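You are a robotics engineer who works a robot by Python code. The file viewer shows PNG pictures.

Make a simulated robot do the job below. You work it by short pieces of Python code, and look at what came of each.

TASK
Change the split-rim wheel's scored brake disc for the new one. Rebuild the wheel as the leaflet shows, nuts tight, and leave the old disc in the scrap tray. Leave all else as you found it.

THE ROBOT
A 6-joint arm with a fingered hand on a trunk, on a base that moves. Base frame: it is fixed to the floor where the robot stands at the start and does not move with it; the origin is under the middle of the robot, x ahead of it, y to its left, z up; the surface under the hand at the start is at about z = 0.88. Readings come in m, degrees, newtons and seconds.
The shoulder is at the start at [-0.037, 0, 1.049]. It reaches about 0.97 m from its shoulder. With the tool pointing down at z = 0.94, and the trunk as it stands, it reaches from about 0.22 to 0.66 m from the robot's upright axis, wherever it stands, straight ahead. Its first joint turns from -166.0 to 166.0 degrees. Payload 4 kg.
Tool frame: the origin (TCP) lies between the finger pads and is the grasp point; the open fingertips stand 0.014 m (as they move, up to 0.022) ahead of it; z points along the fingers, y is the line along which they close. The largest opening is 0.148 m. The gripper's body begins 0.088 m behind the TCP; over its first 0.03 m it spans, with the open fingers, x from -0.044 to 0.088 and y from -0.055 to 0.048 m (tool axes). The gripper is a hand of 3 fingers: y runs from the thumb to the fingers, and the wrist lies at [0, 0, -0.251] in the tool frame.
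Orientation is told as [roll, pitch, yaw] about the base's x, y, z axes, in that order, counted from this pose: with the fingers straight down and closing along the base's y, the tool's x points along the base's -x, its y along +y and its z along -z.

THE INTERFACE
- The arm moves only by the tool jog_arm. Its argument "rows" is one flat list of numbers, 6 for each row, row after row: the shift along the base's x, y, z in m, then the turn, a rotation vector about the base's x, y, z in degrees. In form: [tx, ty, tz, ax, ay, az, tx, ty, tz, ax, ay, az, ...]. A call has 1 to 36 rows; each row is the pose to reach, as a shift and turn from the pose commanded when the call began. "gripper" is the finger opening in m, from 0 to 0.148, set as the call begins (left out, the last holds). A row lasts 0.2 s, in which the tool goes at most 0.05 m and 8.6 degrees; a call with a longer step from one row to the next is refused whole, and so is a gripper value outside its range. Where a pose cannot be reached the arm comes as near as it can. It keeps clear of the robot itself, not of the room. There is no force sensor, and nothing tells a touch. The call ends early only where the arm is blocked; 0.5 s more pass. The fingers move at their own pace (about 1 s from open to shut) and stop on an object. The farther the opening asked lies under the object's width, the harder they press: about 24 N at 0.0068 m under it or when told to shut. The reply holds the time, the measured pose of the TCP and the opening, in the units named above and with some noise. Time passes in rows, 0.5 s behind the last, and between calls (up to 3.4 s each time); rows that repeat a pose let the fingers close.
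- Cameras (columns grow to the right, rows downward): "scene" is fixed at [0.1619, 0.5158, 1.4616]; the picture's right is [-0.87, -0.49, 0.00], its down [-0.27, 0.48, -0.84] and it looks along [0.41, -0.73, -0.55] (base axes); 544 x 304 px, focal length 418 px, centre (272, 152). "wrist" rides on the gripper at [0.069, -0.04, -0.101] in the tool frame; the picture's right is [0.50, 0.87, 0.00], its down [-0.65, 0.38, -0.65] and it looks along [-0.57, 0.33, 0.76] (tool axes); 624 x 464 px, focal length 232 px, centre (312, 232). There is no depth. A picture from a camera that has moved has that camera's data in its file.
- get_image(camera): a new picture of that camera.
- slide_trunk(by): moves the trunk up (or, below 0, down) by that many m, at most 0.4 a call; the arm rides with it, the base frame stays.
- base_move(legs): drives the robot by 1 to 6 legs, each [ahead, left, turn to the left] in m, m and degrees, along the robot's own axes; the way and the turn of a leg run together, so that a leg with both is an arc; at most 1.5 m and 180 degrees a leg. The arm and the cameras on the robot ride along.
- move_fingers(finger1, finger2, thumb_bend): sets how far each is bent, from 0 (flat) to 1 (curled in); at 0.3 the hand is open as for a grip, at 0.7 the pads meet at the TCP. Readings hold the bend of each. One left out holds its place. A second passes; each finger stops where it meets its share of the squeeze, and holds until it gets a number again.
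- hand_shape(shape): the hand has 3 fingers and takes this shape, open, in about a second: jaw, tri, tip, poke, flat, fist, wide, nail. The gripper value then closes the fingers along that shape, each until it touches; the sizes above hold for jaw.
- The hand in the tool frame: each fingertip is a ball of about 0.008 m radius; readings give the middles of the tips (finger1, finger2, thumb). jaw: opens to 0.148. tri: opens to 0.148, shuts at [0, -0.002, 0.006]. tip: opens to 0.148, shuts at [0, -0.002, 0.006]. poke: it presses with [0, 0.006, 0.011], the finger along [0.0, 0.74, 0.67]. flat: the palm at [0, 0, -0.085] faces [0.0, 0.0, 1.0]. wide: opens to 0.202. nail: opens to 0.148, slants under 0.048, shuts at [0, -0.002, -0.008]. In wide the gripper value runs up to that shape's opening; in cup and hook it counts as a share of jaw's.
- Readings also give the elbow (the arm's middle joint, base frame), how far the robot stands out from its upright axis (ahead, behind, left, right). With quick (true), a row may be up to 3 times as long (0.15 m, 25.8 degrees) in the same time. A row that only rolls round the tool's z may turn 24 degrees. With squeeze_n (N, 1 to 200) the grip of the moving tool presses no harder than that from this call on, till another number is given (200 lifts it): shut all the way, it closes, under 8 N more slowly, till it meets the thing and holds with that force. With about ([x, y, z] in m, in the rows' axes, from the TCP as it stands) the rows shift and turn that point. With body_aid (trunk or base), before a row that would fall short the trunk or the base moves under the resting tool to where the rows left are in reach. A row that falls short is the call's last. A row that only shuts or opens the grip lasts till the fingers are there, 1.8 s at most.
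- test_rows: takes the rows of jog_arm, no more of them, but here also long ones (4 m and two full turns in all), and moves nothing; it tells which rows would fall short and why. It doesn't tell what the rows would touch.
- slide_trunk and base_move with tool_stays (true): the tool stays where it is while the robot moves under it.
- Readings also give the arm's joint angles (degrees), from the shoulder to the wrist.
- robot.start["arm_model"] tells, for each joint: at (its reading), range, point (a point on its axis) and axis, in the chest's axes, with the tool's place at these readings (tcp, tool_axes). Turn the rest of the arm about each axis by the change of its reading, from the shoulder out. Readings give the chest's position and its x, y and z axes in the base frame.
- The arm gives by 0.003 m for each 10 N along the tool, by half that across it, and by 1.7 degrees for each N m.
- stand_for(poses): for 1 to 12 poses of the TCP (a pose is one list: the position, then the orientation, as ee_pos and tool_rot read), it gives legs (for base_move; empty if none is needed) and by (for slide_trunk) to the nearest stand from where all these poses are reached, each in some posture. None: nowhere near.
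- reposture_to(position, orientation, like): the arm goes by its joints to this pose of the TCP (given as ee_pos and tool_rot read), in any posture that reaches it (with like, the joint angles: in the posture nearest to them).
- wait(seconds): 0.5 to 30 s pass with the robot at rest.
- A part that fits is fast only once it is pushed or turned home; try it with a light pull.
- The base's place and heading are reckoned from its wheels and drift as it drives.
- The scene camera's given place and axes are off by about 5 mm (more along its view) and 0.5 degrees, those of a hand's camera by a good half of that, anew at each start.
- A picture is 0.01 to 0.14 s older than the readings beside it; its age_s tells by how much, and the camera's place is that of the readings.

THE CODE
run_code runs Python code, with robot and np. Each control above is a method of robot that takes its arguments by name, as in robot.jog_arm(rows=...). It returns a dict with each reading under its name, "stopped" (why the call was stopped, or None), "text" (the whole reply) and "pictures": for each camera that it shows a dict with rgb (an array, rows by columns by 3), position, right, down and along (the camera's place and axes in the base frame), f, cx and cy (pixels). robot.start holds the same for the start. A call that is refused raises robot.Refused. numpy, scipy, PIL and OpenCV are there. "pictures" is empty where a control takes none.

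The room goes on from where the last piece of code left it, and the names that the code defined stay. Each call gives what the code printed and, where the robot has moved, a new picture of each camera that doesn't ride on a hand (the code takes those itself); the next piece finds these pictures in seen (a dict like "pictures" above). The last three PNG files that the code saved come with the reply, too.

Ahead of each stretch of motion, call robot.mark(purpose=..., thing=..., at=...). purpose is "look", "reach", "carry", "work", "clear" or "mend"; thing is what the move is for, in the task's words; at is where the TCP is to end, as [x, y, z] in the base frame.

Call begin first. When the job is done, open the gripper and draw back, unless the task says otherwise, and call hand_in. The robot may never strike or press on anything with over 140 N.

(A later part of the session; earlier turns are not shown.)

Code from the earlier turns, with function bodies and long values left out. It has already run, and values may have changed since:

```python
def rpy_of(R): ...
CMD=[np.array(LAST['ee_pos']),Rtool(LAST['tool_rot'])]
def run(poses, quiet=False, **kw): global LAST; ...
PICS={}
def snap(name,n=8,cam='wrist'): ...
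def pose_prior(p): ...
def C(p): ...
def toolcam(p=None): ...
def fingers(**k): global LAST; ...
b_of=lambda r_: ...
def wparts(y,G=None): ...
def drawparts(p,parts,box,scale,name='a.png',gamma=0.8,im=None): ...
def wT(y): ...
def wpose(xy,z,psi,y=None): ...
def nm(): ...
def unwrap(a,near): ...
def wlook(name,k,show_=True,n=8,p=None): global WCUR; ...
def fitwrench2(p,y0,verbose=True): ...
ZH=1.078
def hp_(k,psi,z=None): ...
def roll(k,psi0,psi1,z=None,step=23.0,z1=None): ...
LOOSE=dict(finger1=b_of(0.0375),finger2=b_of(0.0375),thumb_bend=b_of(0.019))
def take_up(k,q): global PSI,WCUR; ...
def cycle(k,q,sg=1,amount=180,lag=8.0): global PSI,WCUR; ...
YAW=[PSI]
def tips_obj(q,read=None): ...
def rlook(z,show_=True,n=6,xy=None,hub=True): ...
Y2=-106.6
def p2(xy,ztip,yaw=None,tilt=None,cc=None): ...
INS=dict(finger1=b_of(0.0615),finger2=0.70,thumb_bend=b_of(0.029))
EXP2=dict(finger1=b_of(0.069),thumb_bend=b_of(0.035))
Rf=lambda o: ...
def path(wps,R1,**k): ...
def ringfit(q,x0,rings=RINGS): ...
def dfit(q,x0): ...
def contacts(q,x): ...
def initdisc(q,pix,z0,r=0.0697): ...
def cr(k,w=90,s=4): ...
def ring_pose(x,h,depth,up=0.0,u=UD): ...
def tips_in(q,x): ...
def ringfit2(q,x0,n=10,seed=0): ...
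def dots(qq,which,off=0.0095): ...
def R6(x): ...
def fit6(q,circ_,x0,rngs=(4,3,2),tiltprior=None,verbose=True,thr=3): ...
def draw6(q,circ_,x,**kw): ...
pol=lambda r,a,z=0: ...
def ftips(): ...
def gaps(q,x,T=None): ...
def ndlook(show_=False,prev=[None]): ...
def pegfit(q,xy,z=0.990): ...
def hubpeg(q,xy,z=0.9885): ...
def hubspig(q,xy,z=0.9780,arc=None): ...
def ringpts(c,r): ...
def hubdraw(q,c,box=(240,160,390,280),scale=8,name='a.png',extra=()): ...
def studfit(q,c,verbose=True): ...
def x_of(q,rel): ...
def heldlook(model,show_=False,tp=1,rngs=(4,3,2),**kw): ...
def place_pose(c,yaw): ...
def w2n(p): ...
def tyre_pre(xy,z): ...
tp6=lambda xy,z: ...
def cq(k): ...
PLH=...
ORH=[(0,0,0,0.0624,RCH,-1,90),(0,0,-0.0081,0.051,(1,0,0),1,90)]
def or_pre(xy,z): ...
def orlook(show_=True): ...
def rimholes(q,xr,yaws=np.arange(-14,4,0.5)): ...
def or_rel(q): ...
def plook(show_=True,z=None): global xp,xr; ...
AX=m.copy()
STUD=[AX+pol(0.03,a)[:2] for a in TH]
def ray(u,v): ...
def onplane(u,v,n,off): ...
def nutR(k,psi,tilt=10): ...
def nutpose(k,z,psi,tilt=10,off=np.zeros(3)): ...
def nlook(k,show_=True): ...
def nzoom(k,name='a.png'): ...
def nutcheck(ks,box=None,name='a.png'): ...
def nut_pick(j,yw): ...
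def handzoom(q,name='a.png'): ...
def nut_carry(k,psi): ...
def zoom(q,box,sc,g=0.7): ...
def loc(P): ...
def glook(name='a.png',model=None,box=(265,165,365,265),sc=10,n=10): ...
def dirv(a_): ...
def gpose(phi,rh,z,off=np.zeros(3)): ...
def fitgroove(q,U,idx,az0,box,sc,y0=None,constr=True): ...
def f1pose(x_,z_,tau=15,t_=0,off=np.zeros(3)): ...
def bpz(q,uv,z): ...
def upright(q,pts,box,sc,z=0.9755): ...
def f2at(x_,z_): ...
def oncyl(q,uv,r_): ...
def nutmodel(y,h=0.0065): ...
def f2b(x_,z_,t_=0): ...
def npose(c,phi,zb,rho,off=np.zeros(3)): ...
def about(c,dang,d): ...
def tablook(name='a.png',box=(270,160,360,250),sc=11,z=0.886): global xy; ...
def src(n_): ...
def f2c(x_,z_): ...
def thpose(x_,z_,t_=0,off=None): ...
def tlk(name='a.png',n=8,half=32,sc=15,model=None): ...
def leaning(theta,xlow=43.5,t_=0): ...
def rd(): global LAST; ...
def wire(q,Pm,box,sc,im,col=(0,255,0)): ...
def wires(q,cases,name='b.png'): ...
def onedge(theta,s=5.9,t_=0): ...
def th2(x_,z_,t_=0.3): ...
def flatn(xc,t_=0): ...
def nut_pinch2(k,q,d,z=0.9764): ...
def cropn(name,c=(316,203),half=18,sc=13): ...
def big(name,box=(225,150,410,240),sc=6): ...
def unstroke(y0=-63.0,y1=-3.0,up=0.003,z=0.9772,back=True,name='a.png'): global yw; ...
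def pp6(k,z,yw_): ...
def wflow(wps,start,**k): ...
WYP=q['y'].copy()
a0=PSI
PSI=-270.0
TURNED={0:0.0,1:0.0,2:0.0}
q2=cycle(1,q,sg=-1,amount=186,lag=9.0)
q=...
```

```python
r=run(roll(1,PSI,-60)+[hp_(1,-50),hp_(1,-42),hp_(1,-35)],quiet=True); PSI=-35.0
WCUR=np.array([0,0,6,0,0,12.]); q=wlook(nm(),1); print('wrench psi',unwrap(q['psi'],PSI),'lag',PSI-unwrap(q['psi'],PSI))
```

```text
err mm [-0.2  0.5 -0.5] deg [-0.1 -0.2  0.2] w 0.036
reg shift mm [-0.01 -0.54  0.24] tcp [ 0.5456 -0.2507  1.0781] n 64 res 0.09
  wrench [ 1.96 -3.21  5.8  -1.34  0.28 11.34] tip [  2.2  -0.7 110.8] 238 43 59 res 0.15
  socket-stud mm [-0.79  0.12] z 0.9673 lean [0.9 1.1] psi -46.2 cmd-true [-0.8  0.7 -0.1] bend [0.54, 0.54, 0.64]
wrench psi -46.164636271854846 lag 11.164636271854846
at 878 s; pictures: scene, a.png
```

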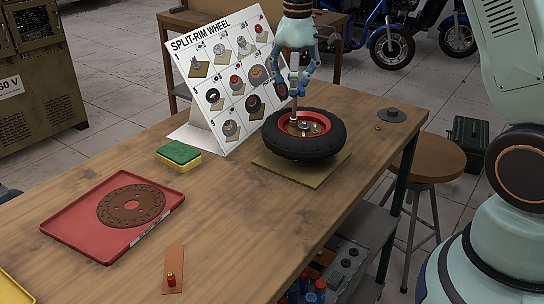

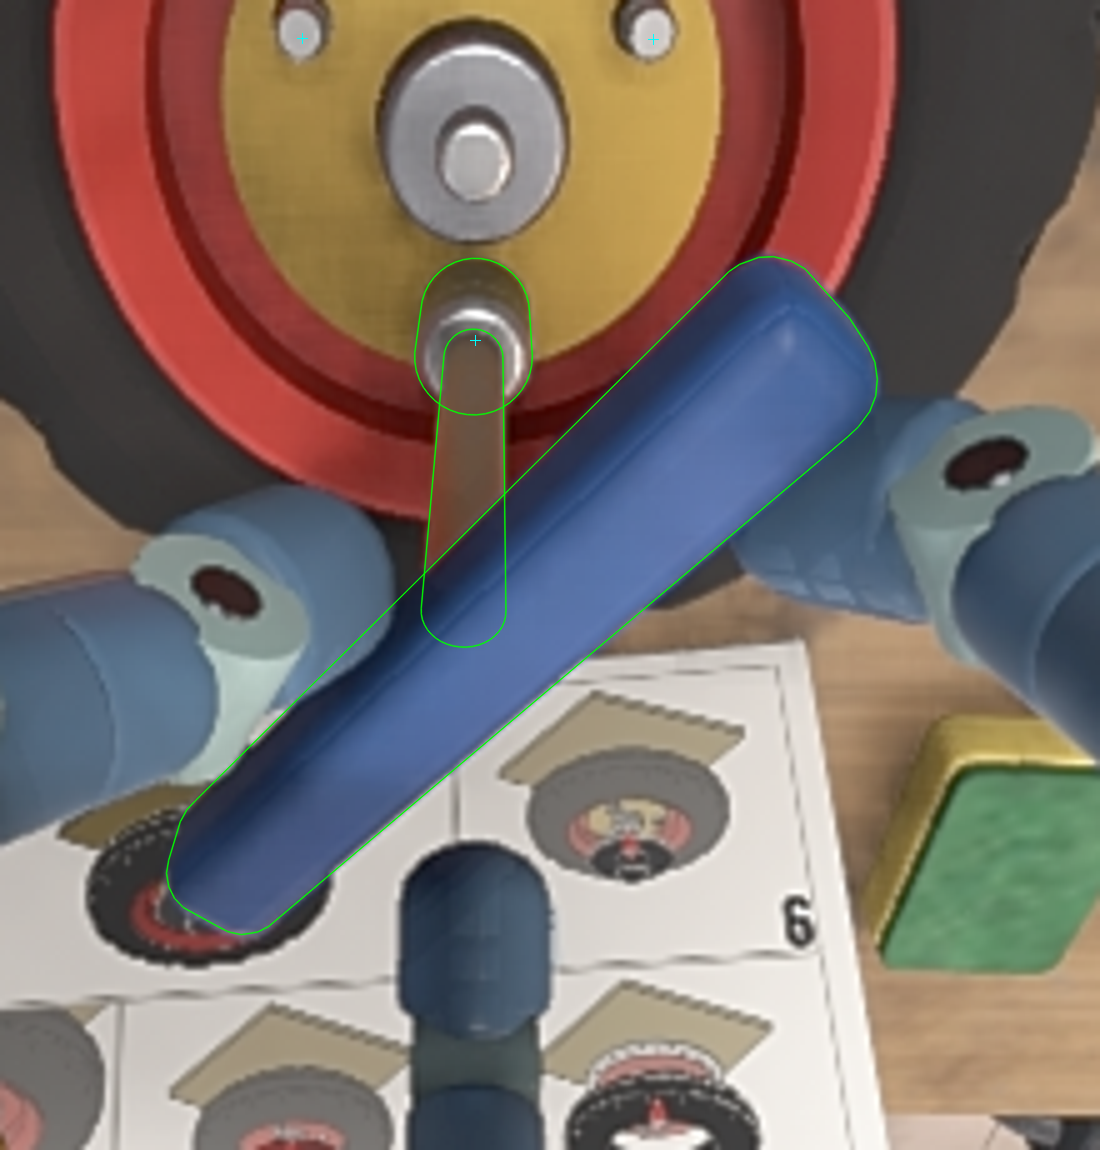

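```python
r=run([hp_(1,y_) for y_ in (-29,-20,-10,-1,5)],quiet=True); PSI=5.0
WCUR=np.array([0,0,6,0,0,11.]); q=wlook(nm(),1,show_=False); print('wrench psi',unwrap(q['psi'],PSI),'lag',PSI-unwrap(q['psi'],PSI))
```

```text
err mm [-1.  -0.3  0.1] deg [ 0.  -0.2  0.1] w 0.0357
reg shift mm [0.03 0.43 0.21] tcp [ 0.5443 -0.2497  1.078 ] n 70 res 0.01
  wrench [ 1.57 -3.02  6.18 -1.14 -0.17 11.09] tip [  1.1  -1.  111.2] 244 42 59 res 0.15
  socket-stud mm [-0.81 -0.35] z 0.9669 lean [0.4 1.2] psi -6.1 cmd-true [ 0.6 -0.2 -0. ] bend [0.54, 0.54, 0.64]
wrench psi -6.080011406159315 lag 11.080011406159315
at 880 s; pictures: scene
```

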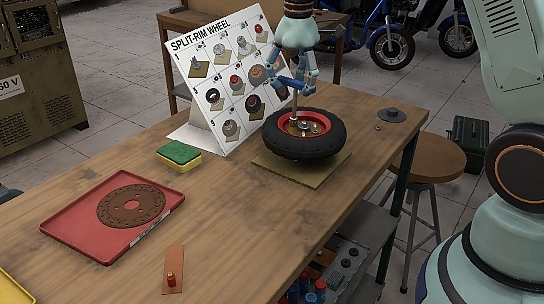

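```python
WS=np.array([0.475,-0.025])
robot.mark(purpose='carry',thing='wrench',at=[float(WS[0]),float(WS[1]),0.99])
OFF=np.array([0.0002,0.0,0]); q['psi']=q['psi']+2
q=take_up(1,q)
if abs(WYP[1])<2.2 and abs(WYP[3])<3 and abs(WYP[5])<3:
    x0=q['tip'][:2]
    ps=wflow([([*x0,0.982],PSI,0.005),([*x0,1.008],PSI,0.02),([WS[0]+0.005,WS[1]-0.03,1.005],0),([*WS,0.95],0),([*WS,0.892],0,0.02)],[*x0,0.967,PSI],v0=0.003,v1=0.006,acc=0.010,rad=0.03)
    print(len(ps)); r=run(ps,quiet=True); PSI=0.0; YAW[0]=0.0
    p=snap(nm(),8); WCUR=fitwrench2(p,WCUR); tip,Rm=wT(WCUR); t,R=pose_prior(p)
    print('tip',t+R@tip,'lean',np.degrees((R@Rm)[:2,2]),'cmd-prior',CMD[0]-t)
    drawparts(toolcam(p),wparts(WCUR),(0,0,624,464),2);
```

```text
reg shift mm [0.53 0.06 0.09] tcp [ 0.5449 -0.2506  1.0783] n 76 res 0.07
  wrench [ 0.95 -0.36  6.74  0.16  0.05 -0.1 ] tip [  1.   -0.6 111.7] 234 41 60 res 0.13
  socket-stud mm [-0.47 -0.79] z 0.9665 lean [ 0.1 -0.1] psi -3.9 cmd-true [-0.1  0.3 -0.3] bend [0.6, 0.59, 0.66]
16
   err mm [-0.2  1.6 -0.8] deg [ 0.2  0.2 -0.2] w 0.0211
  wrench [ 0.78 -0.6   6.42  1.42 -0.33 -0.2 ] tip [  0.2  -3.2 111.4] 226 42 59 res 0.17
tip [ 0.47554931 -0.02476476  0.89121377] lean [ 0.14691714 -0.98222059] cmd-prior [-0.0002619  -0.00198803  0.00112103]
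at 885 s; pictures: scene, a.png
```

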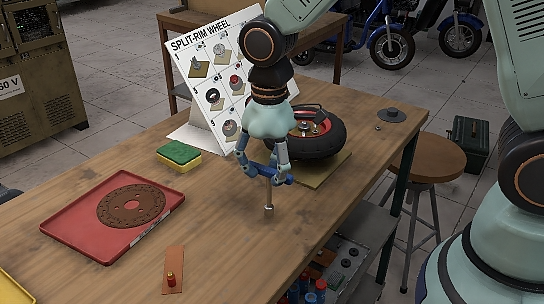

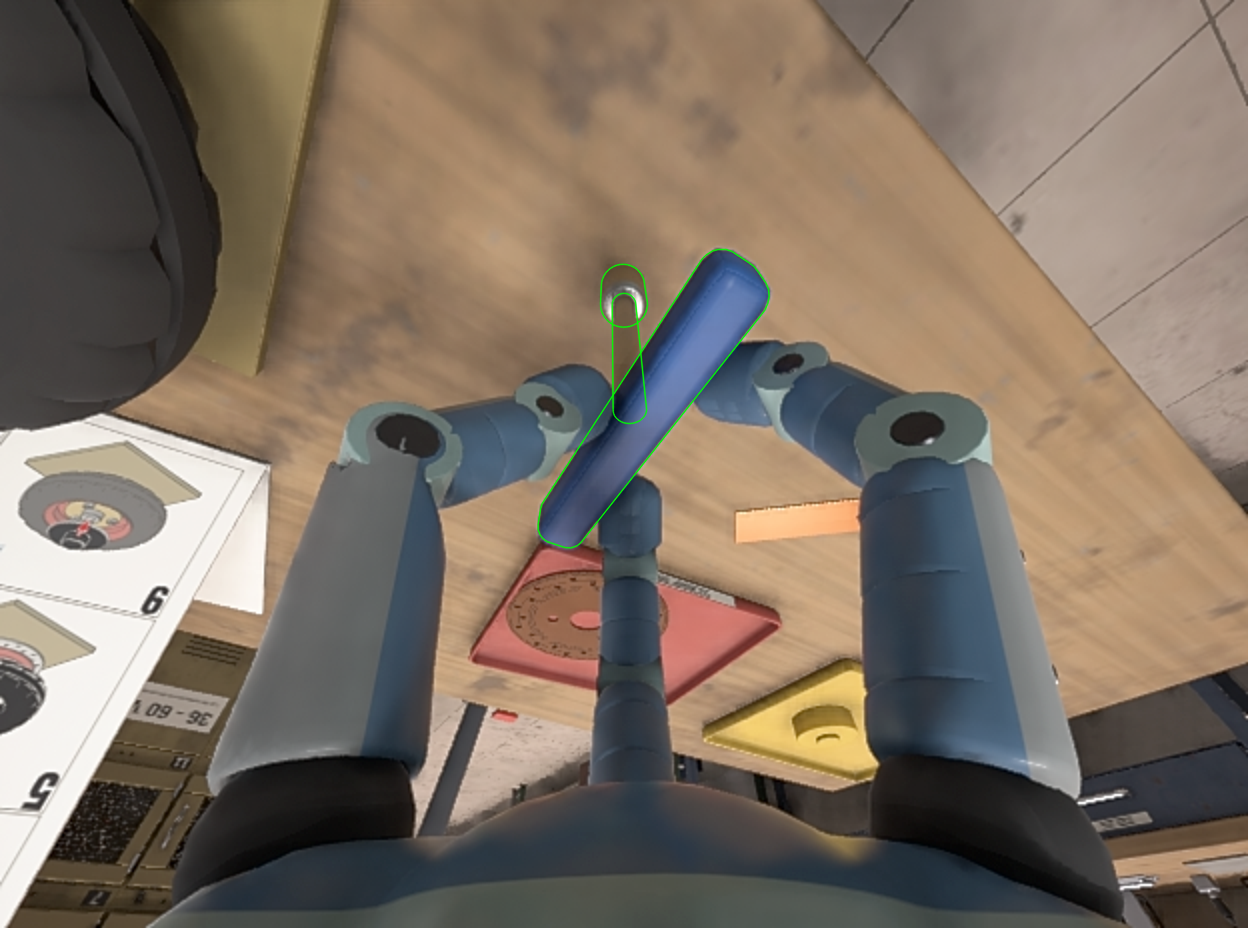

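```python
WYP=WCUR.copy(); OFF=np.array([0,0,0.0005])
r=run([wpose(WS,z_,0) for z_ in (0.886,0.8815,0.8795,0.8785)],quiet=True)
p=snap(nm(),6); WCUR=fitwrench2(p,WCUR); tip,Rm=wT(WCUR); t,R=pose_prior(p); T0=t+R@tip
print('tip',T0,'lean',np.degrees((R@Rm)[:2,2]))
if T0[2]<0.8800 and np.abs(np.degrees((R@Rm)[:2,2])).max()<1.5:
    robot.mark(purpose='clear',thing='wrench',at=[float(WS[0]),float(WS[1]),1.04])
    r=fingers(**LOOSE)
    p=snap(nm(),6); WCUR=fitwrench2(p,WCUR); tip,Rm=wT(WCUR); t,R=pose_prior(p)
    print('tip',t+R@tip,'lean',np.degrees((R@Rm)[:2,2]),'psi',rpy_of(R@Rm))
    WSTAND2=dict(tip=t+R@tip,psi=rpy_of(R@Rm)[2],cmd=(CMD[0].copy(),CMD[1].copy()))
```

```text
err mm [0.1 0.4 0.8] deg [ 0.1 -0.  -0.3] w 0.0211
  wrench [ 0.79 -0.55  6.12  1.26 -0.29 -0.18] tip [  0.3  -2.9 111.1] 226 42 59 res 0.15
tip [ 0.47525407 -0.02415386  0.87985757] lean [0.00548577 0.25473838]
  fingers None [0.54, 0.54, 0.64] [[32.6, 18.7, 6.5], [-32.3, 19.0, 6.3], [0.5, -19.0, 6.6]] [0.4759, -0.0243, 0.9913]
  wrench [ 0.56  0.52  6.67  1.83 -0.19  0.01] tip [  0.2  -2.8 111.6] 254 42 59 res 0.15
tip [ 0.47530013 -0.02422274  0.87938985] lean [-0.10268687 -0.31704733] psi [-0.31778989  0.10037204 -0.41812686]
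at 887 s; pictures: scene
```

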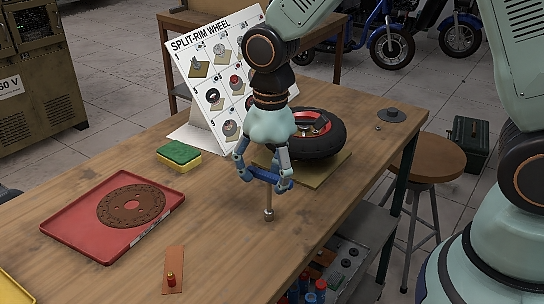

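```python
T2=3.0; OFF=np.array([-0.0008,0.0012,-0.0003]); t,R=p2(AX,1.0); c=CMD[0].copy()
robot.mark(purpose='mend',thing='outer rim',at=[float(v) for v in p2(AX,0.9745)[0]])
ps=path([(c+[0,0,0.04],0.0,0.015),(np.r_[t[:2]+[-0.003,0.02],1.035],0.95),(t,1.0,0.02)],R,vmax=0.05,wmax=14,v0=0.006,v1=0.008,acc=0.014,rad=0.012)
print(len(ps)); r=run(ps,quiet=True,quick=True); YAW[0]=Y2
r=fingers(**INS)
if r['bend'][1]<0.68: r=fingers(finger2=0.70)
q=rlook(0.984); tips_obj(q)
```

```text
14
   err mm [ 0.2 -2.2 -0.3] deg [-0.  -0.3  0.1] w 0.0352
  fingers None [0.41, 0.68, 0.59] [[53.4, 31.5, 6.6], [-9.9, 5.7, 6.8], [0.1, -30.1, 5.3]] [0.5072, -0.2772, 1.0068]
  obj [ 0.5145 -0.2493  0.9832] tilt xy [-0.27 -0.17] n [62, 75, 89] res 0.23
  rim-hub mm [-0.26 -0.28] hub seen off [ 0.11 -1.17] cmd-prior [0.  2.7 0.4] rim in hand [30.58 -2.07 22.12] tilt in hand [-2.1  2.1] [0.41, 0.68, 0.59] [[53.4, 31.5, 6.6], [-9.9, 5.7, 6.8], [0.1, -30.1, 5.3]]
    f1 r 0.0404 ang 18.8 z 0.9993
    f2 r 0.0405 ang -96.4 z 1.0004
    th r 0.0414 ang -150.4 z 1.0002
at 892 s; pictures: scene, a.png
```

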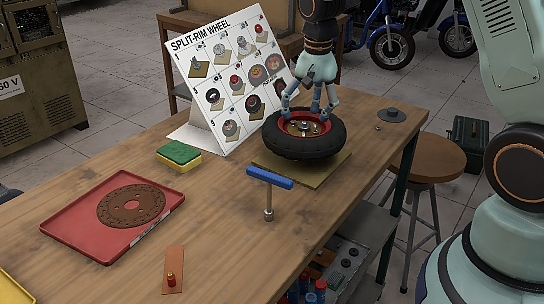

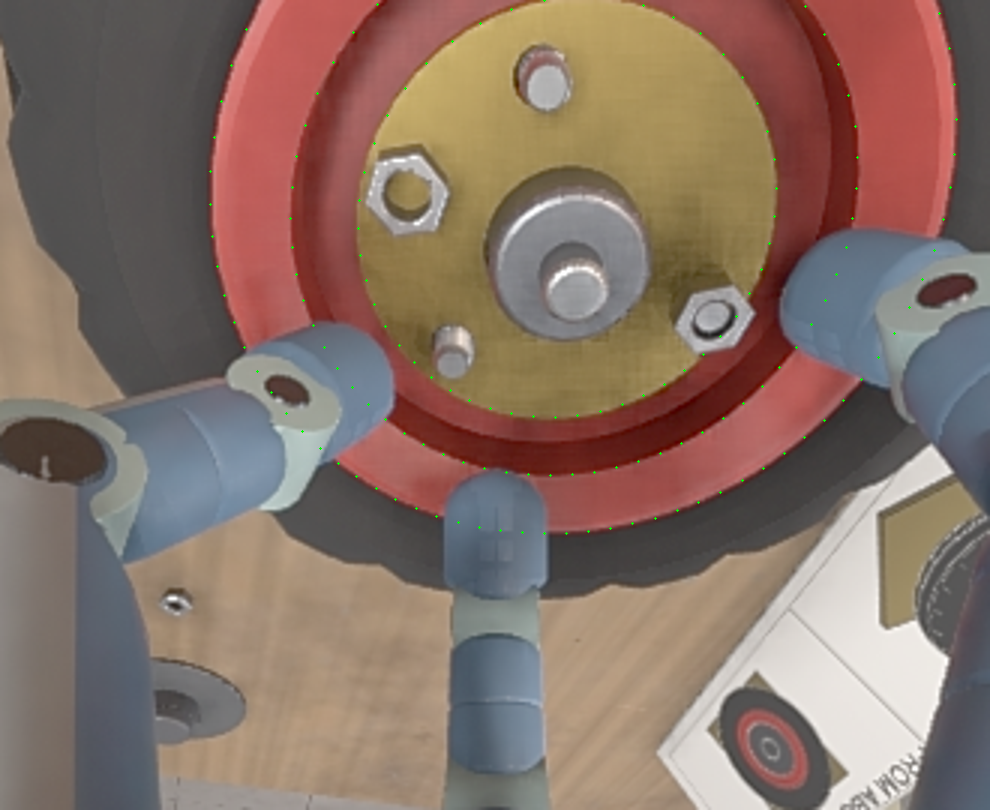

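```python
r=fingers(finger2=0.705)
OFF=np.array([-0.0004,0.0016,0.0003])
r=run([p2(AX,0.992),p2(AX,0.984,tilt=3.5),p2(AX,0.978,tilt=4.5),p2(AX,0.975,tilt=5.5),p2(AX,0.9734,tilt=6)],quiet=True); T2=6.0
q=rlook(0.984,show_=False); tips_obj(q); print(rpy_of(q['R']),rpy_of(CMD[1]))
```

```text
fingers None [0.41, 0.7, 0.59] [[53.4, 31.5, 6.6], [-7.2, 4.2, 5.5], [0.1, -30.1, 5.3]] [0.5072, -0.2772, 1.0068]
   err mm [-0.3  0.6  2.6] deg [-0.1 -0.   0.3] w 0.0659
  obj [ 0.5141 -0.2474  0.984 ] tilt xy [-0.15 -0.16] n [65, 72, 71] res 0.28
  rim-hub mm [-0.42  0.11] hub seen off [-0.17  0.34] cmd-prior [ 0.6  0.4 -2.8] rim in hand [28.51 -0.77 -1.35] tilt in hand [-4.5  3.8] [0.41, 0.7, 0.58] [[53.4, 31.5, 6.6], [-7.2, 4.2, 5.5], [0.1, -30.1, 5.3]]
    f1 r 0.0408 ang 20.1 z 0.9757
    f2 r 0.0365 ang -98.1 z 0.9797
    th r 0.0409 ang -151.4 z 0.9771
[   4.02314797   -4.5896666  -106.63201126] [   3.95018297   -4.5144276  -106.75576283]
at 894 s; pictures: scene
```

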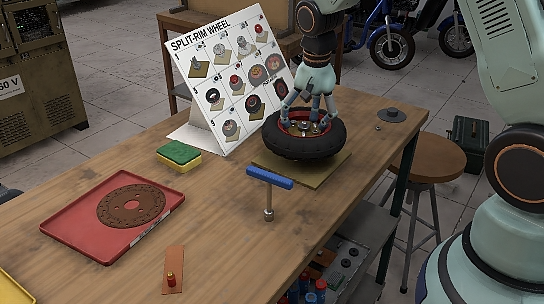

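```python
r=fingers(**EXP2)
q=rlook(0.984); tips_obj(q); print(rpy_of(q['R']),rpy_of(CMD[1]))
```

```text
fingers None [0.4, 0.7, 0.58] [[55.3, 30.8, 7.3], [-7.2, 4.2, 5.5], [0.4, -33.1, 6.9]] [0.5072, -0.2729, 0.9842]
  obj [ 0.514  -0.2472  0.9838] tilt xy [-0.15 -0.1 ] n [62, 74, 72] res 0.25
  rim-hub mm [-1.02  0.45] hub seen off [0.28 0.2 ] cmd-prior [ 0.1  0.5 -1.9] rim in hand [28.53 -1.53 -2.19] tilt in hand [-4.5  3.8] [0.4, 0.7, 0.58] [[55.3, 30.8, 7.3], [-7.2, 4.2, 5.5], [0.4, -33.1, 6.9]]
    f1 r 0.0420 ang 21.7 z 0.9740
    f2 r 0.0367 ang -97.0 z 0.9789
    th r 0.0423 ang -153.7 z 0.9745
[   3.94228104   -4.59275034 -106.79937107] [   3.95018297   -4.5144276  -106.75576283]
at 895 s; pictures: scene, a.png
```

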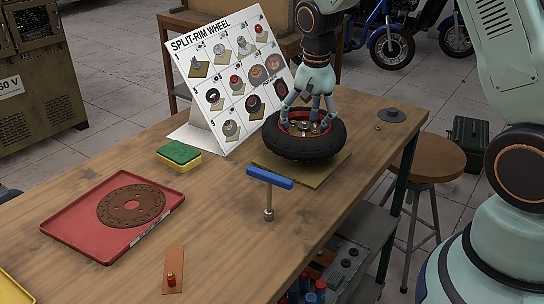

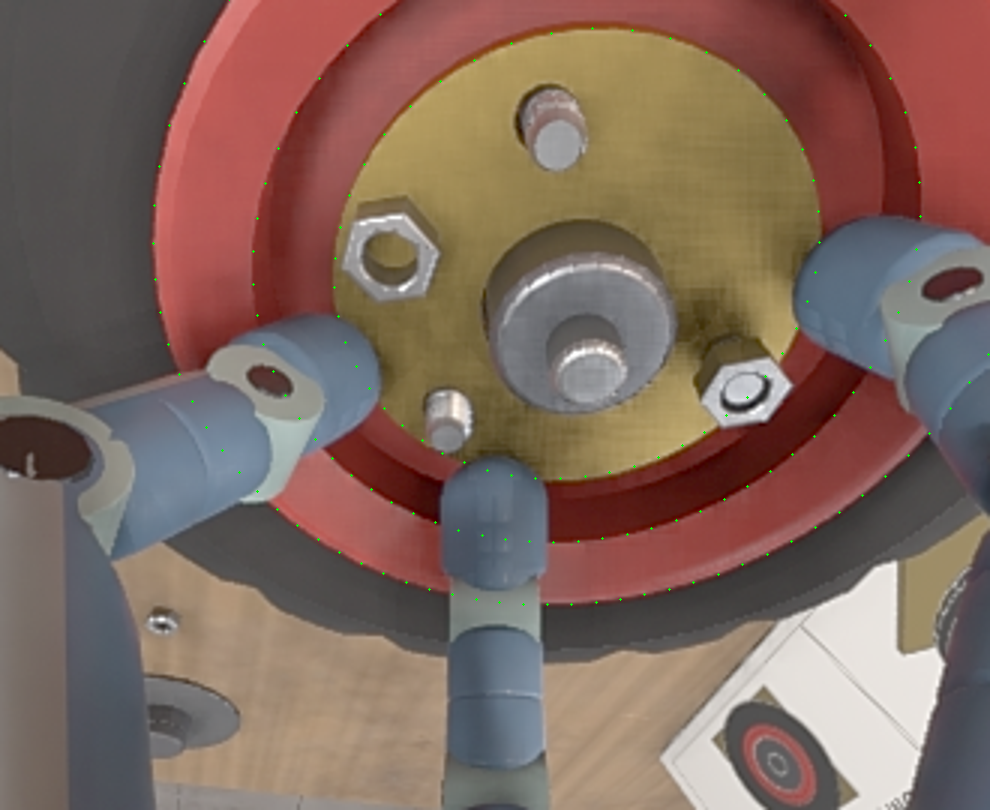

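```python
robot.mark(purpose='mend',thing='outer rim',at=[float(v) for v in p2(AX,0.998)[0]])
r=run([p2(AX+[0.0004,0.0],0.9755),p2(AX+[0.0008,0.0],0.978),p2(AX+[0.001,-0.0002],0.981,tilt=5.4),p2(AX+[0.0012,-0.0004],0.9835,tilt=4.6),p2(AX+[0.0012,-0.0004],0.9855,tilt=3.9)],quiet=True); T2=3.9
q=rlook(0.993); tips_obj(q)
```

```text
err mm [-0.4 -0.2 -2. ] deg [-0.2  0.1  0.3] w 0.0693
  obj [ 0.5143 -0.2479  0.9916] tilt xy [-0.5  -0.15] n [61, 77, 74] res 0.28
  rim-hub mm [ 0.03 -0.09] hub seen off [-0.46 -0.03] cmd-prior [-0.1  1.2  1.6] rim in hand [28.82 -2.75 -1.53] tilt in hand [-2.7  2.3] [0.4, 0.7, 0.58] [[55.3, 30.8, 7.3], [-7.2, 4.2, 5.5], [0.4, -33.1, 6.9]]
    f1 r 0.0428 ang 21.2 z 0.9747
    f2 r 0.0370 ang -95.2 z 0.9784
    th r 0.0416 ang -152.6 z 0.9751
at 897 s; pictures: scene, a.png
```

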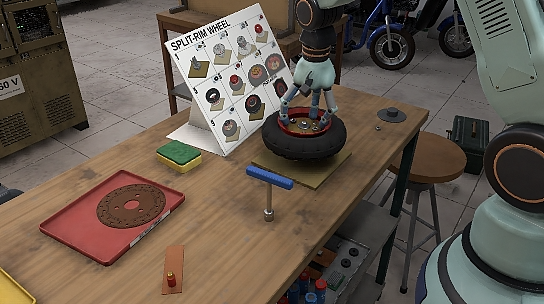

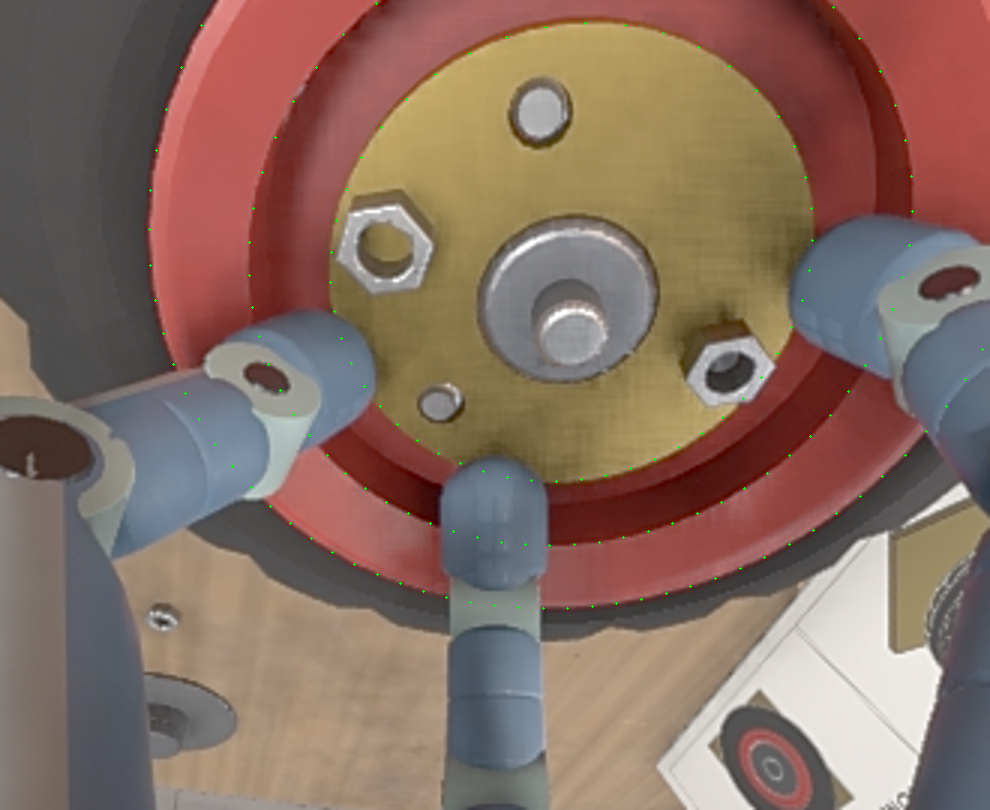

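```python
print(ORH,PLH)
rel0=q['rel']; XR=AX+[0.0012,-0.0004]
r=run([p2(XR,z_) for z_ in (0.988,0.992,0.996,0.9985)],quiet=True)
q=rlook(1.004,hub=False); tips_obj(q); print('creep mm',np.round((q['rel'][0]-rel0[0])*1000,2))
```

```text
[(0, 0, 0, 0.0624, (1, -0.5, -0.5), -1, 90), (0, 0, -0.0081, 0.051, (1, 0, 0), 1, 90)] [(0, 0, 0, 0.04, (0, 1, -0.5), -1, 90), (0, 0, 0, 0.0156, (0, 1, -0.7), 1, 30), (np.float64(0.03), np.float64(0.0), 0, 0.0046, (0, 1, -0.5), 1, 14), (np.float64(-0.014999999999999993), np.float64(0.02598076211353316), 0, 0.0046, (0, 1, -0.5), 1, 14), (np.float64(-0.015000000000000013), np.float64(-0.02598076211353315), 0, 0.0046, (0, 1, -0.5), 1, 14)]
   err mm [-0.4  0.5 -0.8] deg [-0.2  0.1  0.2] w 0.0694
  obj [ 0.5147 -0.2468  1.0054] tilt xy [-2.68 -0.99] n [62, 78, 73] res 0.39
  rim-hub mm [-0.01  1.01] hub seen off [0. 0.] cmd-prior [-0.5  0.4  0.6] rim in hand [29.16 -2.93 -1.37] tilt in hand [-0.9  0.8] [0.4, 0.7, 0.58] [[55.3, 30.8, 7.3], [-7.2, 4.2, 5.5], [0.4, -33.1, 6.9]]
    f1 r 0.0427 ang 21.0 z 0.9748
    f2 r 0.0372 ang -95.3 z 0.9772
    th r 0.0417 ang -152.6 z 0.9752
creep mm [ 0.35 -0.18  0.16]
at 898 s; pictures: scene, a.png
```

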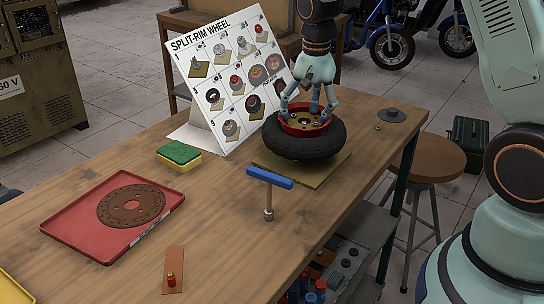

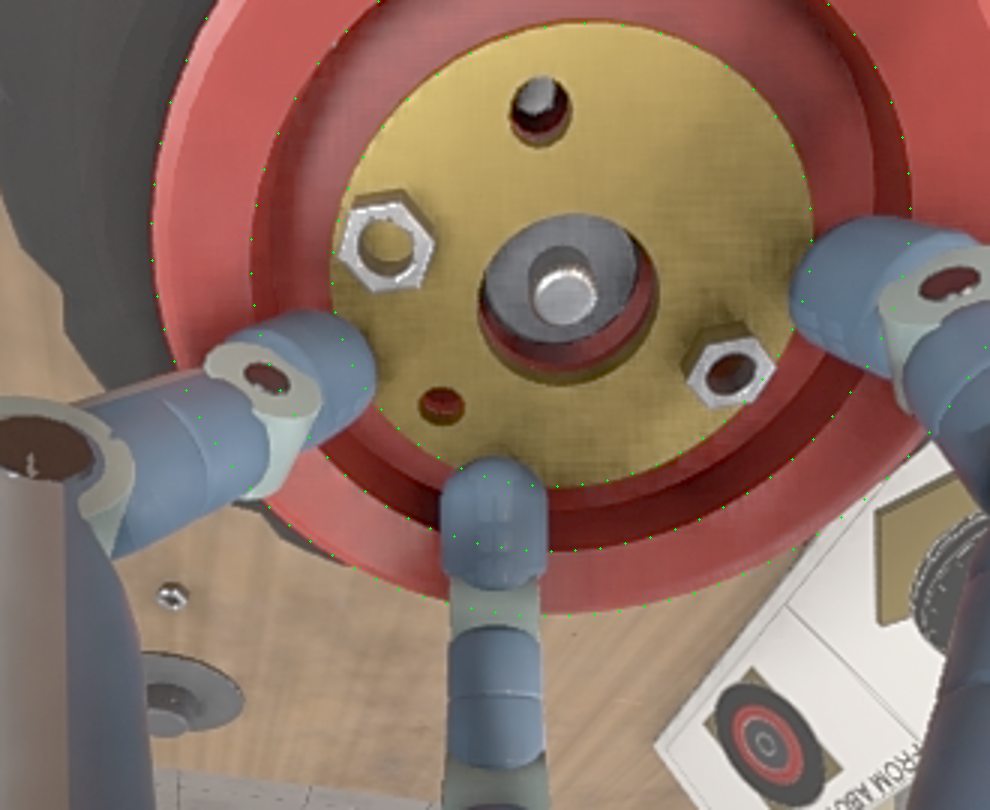

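```python
XR=AX+[0.0012,-0.0008]
ps=[p2(XR,0.9988,yaw=Y2+d_,tilt=t_) for d_,t_ in ((0,3.0),(2,2.2),(7,1.6),(13,1.4),(18.5,1.4),(22,1.4))]
r=run(ps,quiet=True); T2=1.4; YP=Y2+22; YAW[0]=YP
q=rlook(1.005,hub=False); tips_obj(q); print('creep mm',np.round((q['rel'][0]-rel0[0])*1000,2))
hp=hubpeg(q,q['x'][:2],z=0.9885); print('peg',hp,'rim-peg',np.round((q['x'][:2]-hp)*1000,2))
```

```text
err mm [ 1.5 -1.  -0.2] deg [-0.   0.  -0.1] w 0.0694
  obj [ 0.5162 -0.2487  1.006 ] tilt xy [-0.35 -0.29] n [58, 75, 74] res 0.32
  rim-hub mm [ 1.54 -0.83] hub seen off [0. 0.] cmd-prior [-1.7  1.2  0.3] rim in hand [29.19 -2.97 -1.28] tilt in hand [-0.8  0.7] [0.4, 0.7, 0.58] [[55.3, 30.8, 7.3], [-7.2, 4.2, 5.5], [0.4, -33.1, 6.9]]
    f1 r 0.0427 ang 42.8 z 0.9749
    f2 r 0.0372 ang -73.5 z 0.9772
    th r 0.0417 ang -130.8 z 0.9753
creep mm [ 0.37 -0.22  0.26]
peg [ 0.51450036 -0.24777073] rim-peg [ 1.74 -0.89]
at 900 s; pictures: scene, a.png
```

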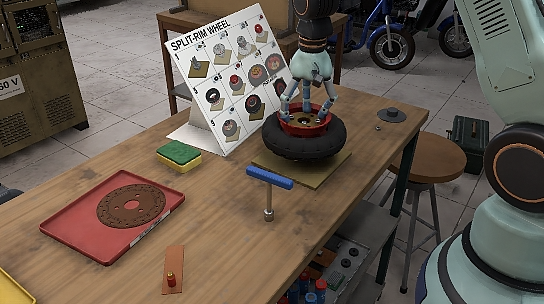

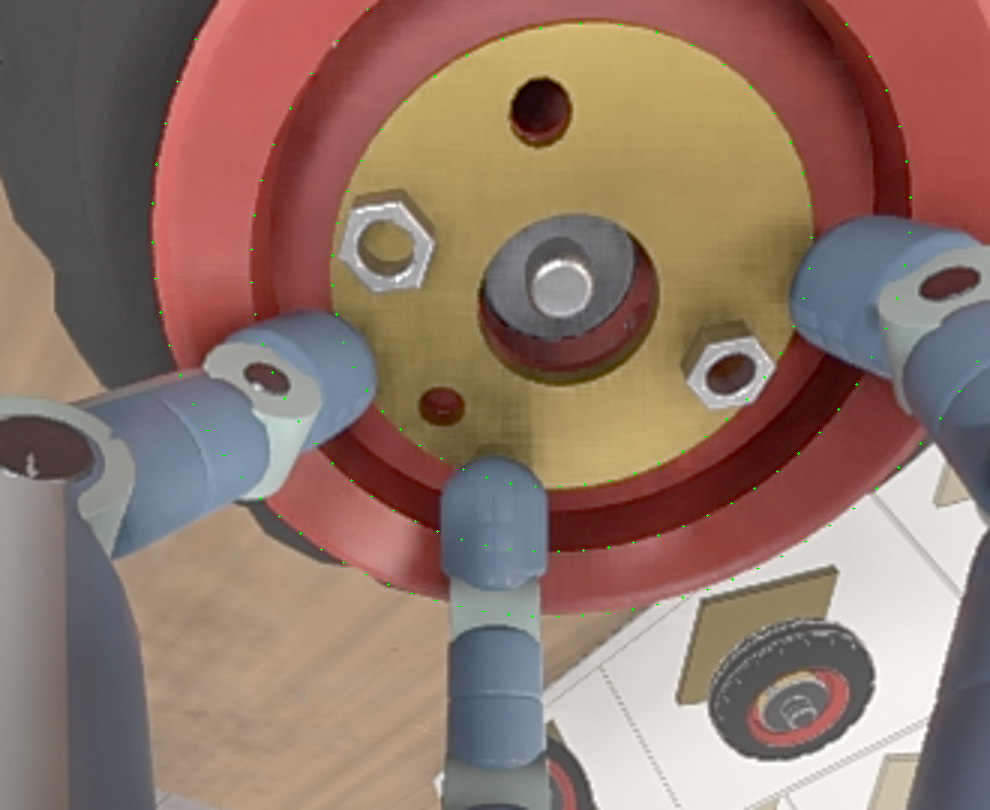

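```python
XR=XR+[-0.0013,0.0006]
r=run([p2(XR,z_,yaw=YP) for z_ in (0.998,0.9962,0.9945,0.9935)],quiet=True)
q=rlook(1.002,hub=False); tips_obj(q); print('creep mm',np.round((q['rel'][0]-rel0[0])*1000,2))
hp=hubpeg(q,q['x'][:2],z=0.9885); print('peg',hp,'rim-peg',np.round((q['x'][:2]-hp)*1000,2))
```

```text
err mm [-0.1 -2.2  0.8] deg [-0.2  0.1 -0.3] w 0.0694
  obj [ 0.5146 -0.2496  1.0024] tilt xy [-0.34 -0.14] n [61, 76, 74] res 0.33
  rim-hub mm [-0.13 -1.8 ] hub seen off [0. 0.] cmd-prior [-1.3  2.7 -1.3] rim in hand [29.18 -2.95 -1.32] tilt in hand [-0.8  0.8] [0.4, 0.7, 0.58] [[55.3, 30.8, 7.3], [-7.2, 4.2, 5.5], [0.4, -33.1, 6.9]]
    f1 r 0.0427 ang 42.7 z 0.9749
    f2 r 0.0372 ang -73.6 z 0.9772
    th r 0.0417 ang -130.9 z 0.9752
creep mm [ 0.36 -0.2   0.22]
peg [ 0.51381031 -0.24820908] rim-peg [ 0.76 -1.41]
at 901 s; pictures: scene, a.png
```

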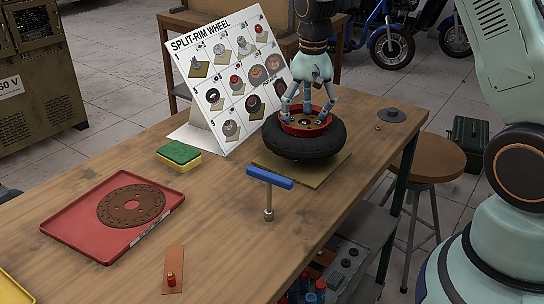

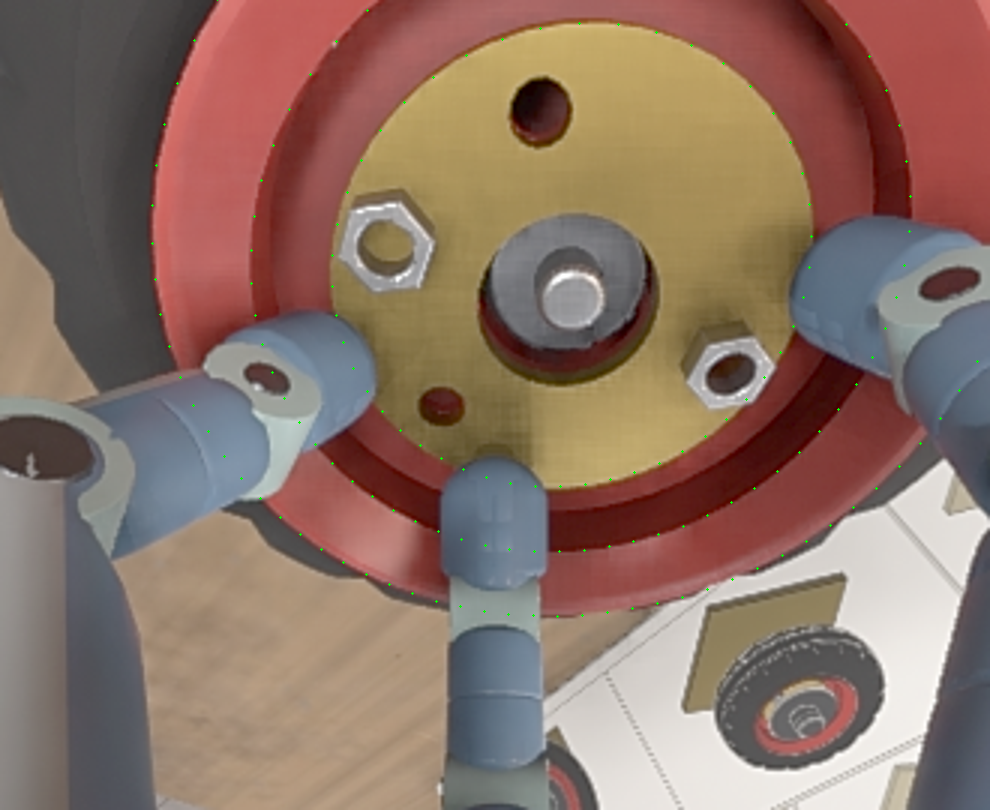

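```python
XR=XR+[-0.0007,0.0013]
r=run([p2(XR,z_,yaw=YP) for z_ in (0.9938,0.9925)],quiet=True)
q=rlook(1.002,hub=False,show_=False); tips_obj(q); print('creep mm',np.round((q['rel'][0]-rel0[0])*1000,2))
hp=hubpeg(q,q['x'][:2],z=0.9885); print('peg',hp,'rim-peg',np.round((q['x'][:2]-hp)*1000,2))
```

```text
err mm [0.2 0.6 1.1] deg [-0.2  0.1 -0.3] w 0.0694
  obj [ 0.5135 -0.2453  1.0012] tilt xy [-0.37 -0.06] n [62, 76, 74] res 0.31
  rim-hub mm [-1.22  2.56] hub seen off [0. 0.] cmd-prior [-0.8 -0.3 -1.1] rim in hand [29.18 -2.87 -1.34] tilt in hand [-0.8  0.9] [0.4, 0.7, 0.58] [[55.3, 30.8, 7.3], [-7.2, 4.2, 5.5], [0.4, -33.1, 6.9]]
    f1 r 0.0426 ang 42.7 z 0.9749
    f2 r 0.0372 ang -73.7 z 0.9772
    th r 0.0417 ang -131.0 z 0.9751
creep mm [ 0.36 -0.12  0.19]
peg [ 0.51340601 -0.24561553] rim-peg [0.07 0.35]
at 901 s; pictures: scene
```

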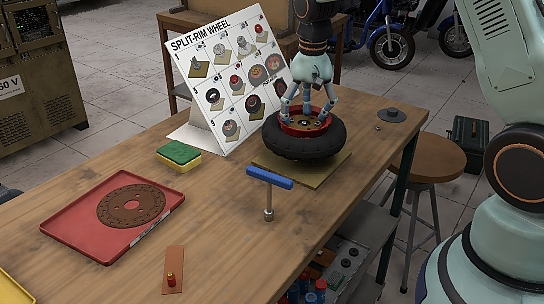

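```python
r=run([p2(XR+[0,-0.0003],0.9913,yaw=YP)],quiet=True)
q=rlook(1.002,hub=False,show_=False); print('creep mm',np.round((q['rel'][0]-rel0[0])*1000,2))
hp=hubpeg(q,q['x'][:2],z=0.9885); print('peg',hp,'rim-peg',np.round((q['x'][:2]-hp)*1000,2))
if q['x'][2]>1.0004 and (CMD[0]-q['tcp'])[2]<-0.0014:
    robot.mark(purpose='clear',thing='outer rim',at=[float(v) for v in CMD[0]+[0,0,0.025]])
    r=fingers(finger1=b_of(0.0605),thumb_bend=b_of(0.028))
    q=rlook(1.002,hub=False); tips_obj(q)
    hp=hubpeg(q,q['x'][:2],z=0.9885); print('peg',hp,'rim-peg',np.round((q['x'][:2]-hp)*1000,2))
```

```text
err mm [0.2 0.9 2.2] deg [-0.2  0.1 -0.3] w 0.0694
  obj [ 0.5135 -0.2453  1.0012] tilt xy [-0.29 -0.01] n [62, 76, 74] res 0.32
  rim-hub mm [-1.24  2.53] hub seen off [0. 0.] cmd-prior [-0.8 -0.6 -2.2] rim in hand [29.16 -2.9  -1.42] tilt in hand [-0.9  0.9] [0.4, 0.7, 0.58] [[55.3, 30.8, 7.3], [-7.2, 4.2, 5.5], [0.4, -33.1, 6.9]]
creep mm [ 0.35 -0.15  0.11]
peg [ 0.51393427 -0.24666425] rim-peg [-0.47  1.37]
  fingers None [0.41, 0.7, 0.59] [[53.1, 30.6, 6.9], [-7.2, 4.2, 5.5], [0.0, -28.7, 5.9]] [0.5185, -0.274, 1.0005]
  obj [ 0.5141 -0.2454  1.0012] tilt xy [-0.7   0.18] n [62, 76, 22] res 0.28
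  rim-hub mm [-0.62  2.39] hub seen off [0. 0.] cmd-prior [-1.   0.1 -2.5] rim in hand [29.67 -2.42 -1.02] tilt in hand [-0.1  1.4] [0.41, 0.7, 0.59] [[53.1, 30.6, 6.9], [-7.2, 4.2, 5.5], [0.0, -28.7, 5.9]]
    f1 r 0.0406 ang 40.4 z 0.9762
    f2 r 0.0375 ang -74.4 z 0.9771
    th r 0.0395 ang -126.2 z 0.9759
peg [ 0.51393589 -0.24640609] rim-peg [0.15 0.97]
at 903 s; pictures: scene, a.png
```

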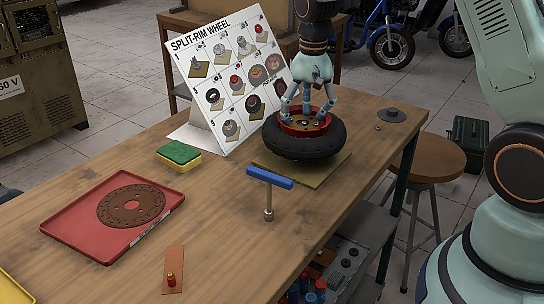

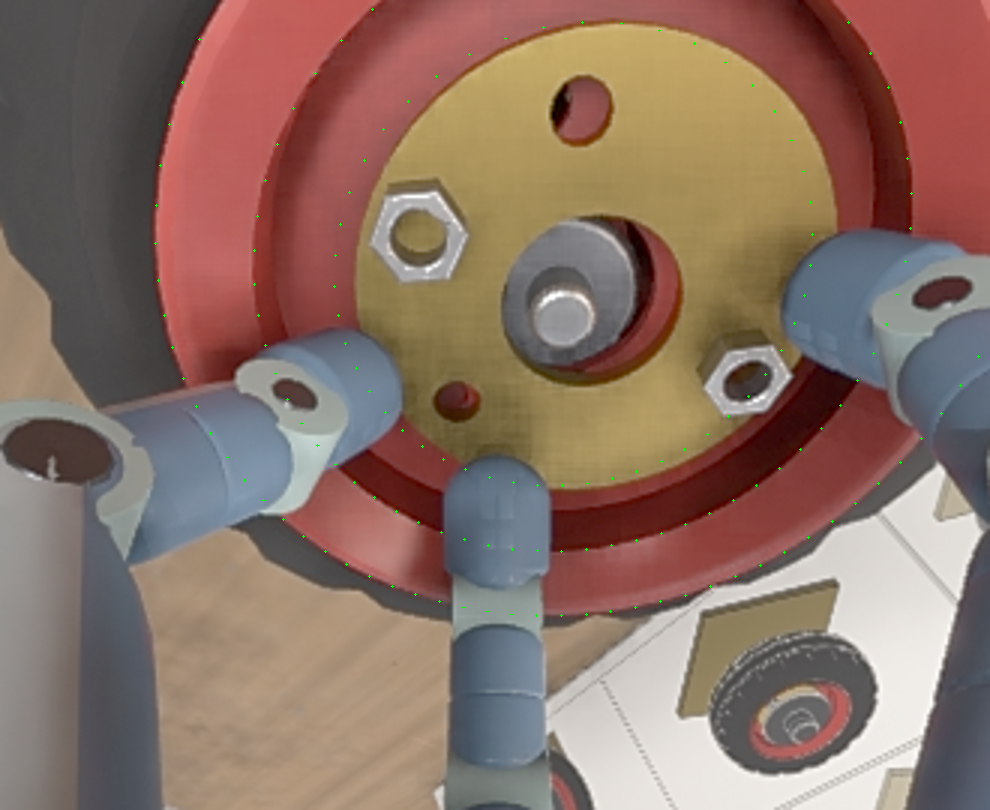

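```python
names=list(PICS); NB,NA=names[-2],names[-1]
c=CMD[0].copy(); Rc=CMD[1].copy()
r=run([(c+[0,0,0.004],Rc),(c+[0,0,0.012],Rc),(c+[0,0,0.021],Rc),(c+[0,0,0.026],Rc)],quiet=True)
def rp(p_,xr0,xp0,show_=None,rng=7,box=(150,20,480,320)):
    q_=C(p_); q_['tcp'],q_['R']=pose_prior(p_)
    xr_=fit6(q_,ORH,xr0,rngs=(6,3,2),tiltprior=0.3,verbose=False)
    x0=np.array(xp0,float); x0[:2]=xr_[:2]+np.array(xp0[:2]); x0[2]=xr_[2]-0.016; x0[3:5]=xr_[3:5]
    xp_=fit6(q_,PLH,x0,rngs=(rng,4,3,2),tiltprior=0.2,verbose=False)
    q_['xr']=xr_; q_['xp']=xp_
    print(' rim',np.round(xr_[:3],4),'tilt',np.round(xr_[3:5],1),'| plate-rim mm',np.round((xp_[:3]-xr_[:3])*1000,2),'plate yaw %.2f'%xp_[5],'cmd-prior',np.round((p_['cmd'][0]-q_['tcp'])*1000,1))
    if show_: draw6(q_,PLH,xp_,box=box,scale=3.4,gamma=0.8,name=show_)
    return q_
XR0=[0.514,-0.246,1.0012,0,0,0]
qb=rp(PICS[NB],XR0,[0,0,0,0,0,17.2],show_='b.png')
p=snap(nm(),10); q=rp(p,XR0,[0.0028,0.0035,0,0,0,13.5],show_='a.png')
```

```text
err mm [ 0.3  2.3 -1.3] deg [-0.  -0.1 -0.3] w 0.0649
 rim [ 0.5135 -0.2453  1.001 ] tilt [-0.4 -0. ] | plate-rim mm [ -0.16  -0.01 -15.72] plate yaw 17.16 cmd-prior [-0.8 -0.6 -2.2]
 rim [ 0.5144 -0.2459  1.001 ] tilt [-0.4 -0. ] | plate-rim mm [  2.98   1.92 -15.49] plate yaw 13.88 cmd-prior [-0.8 -0.9  1.5]
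at 904 s; pictures: scene, b.png, a.png
```

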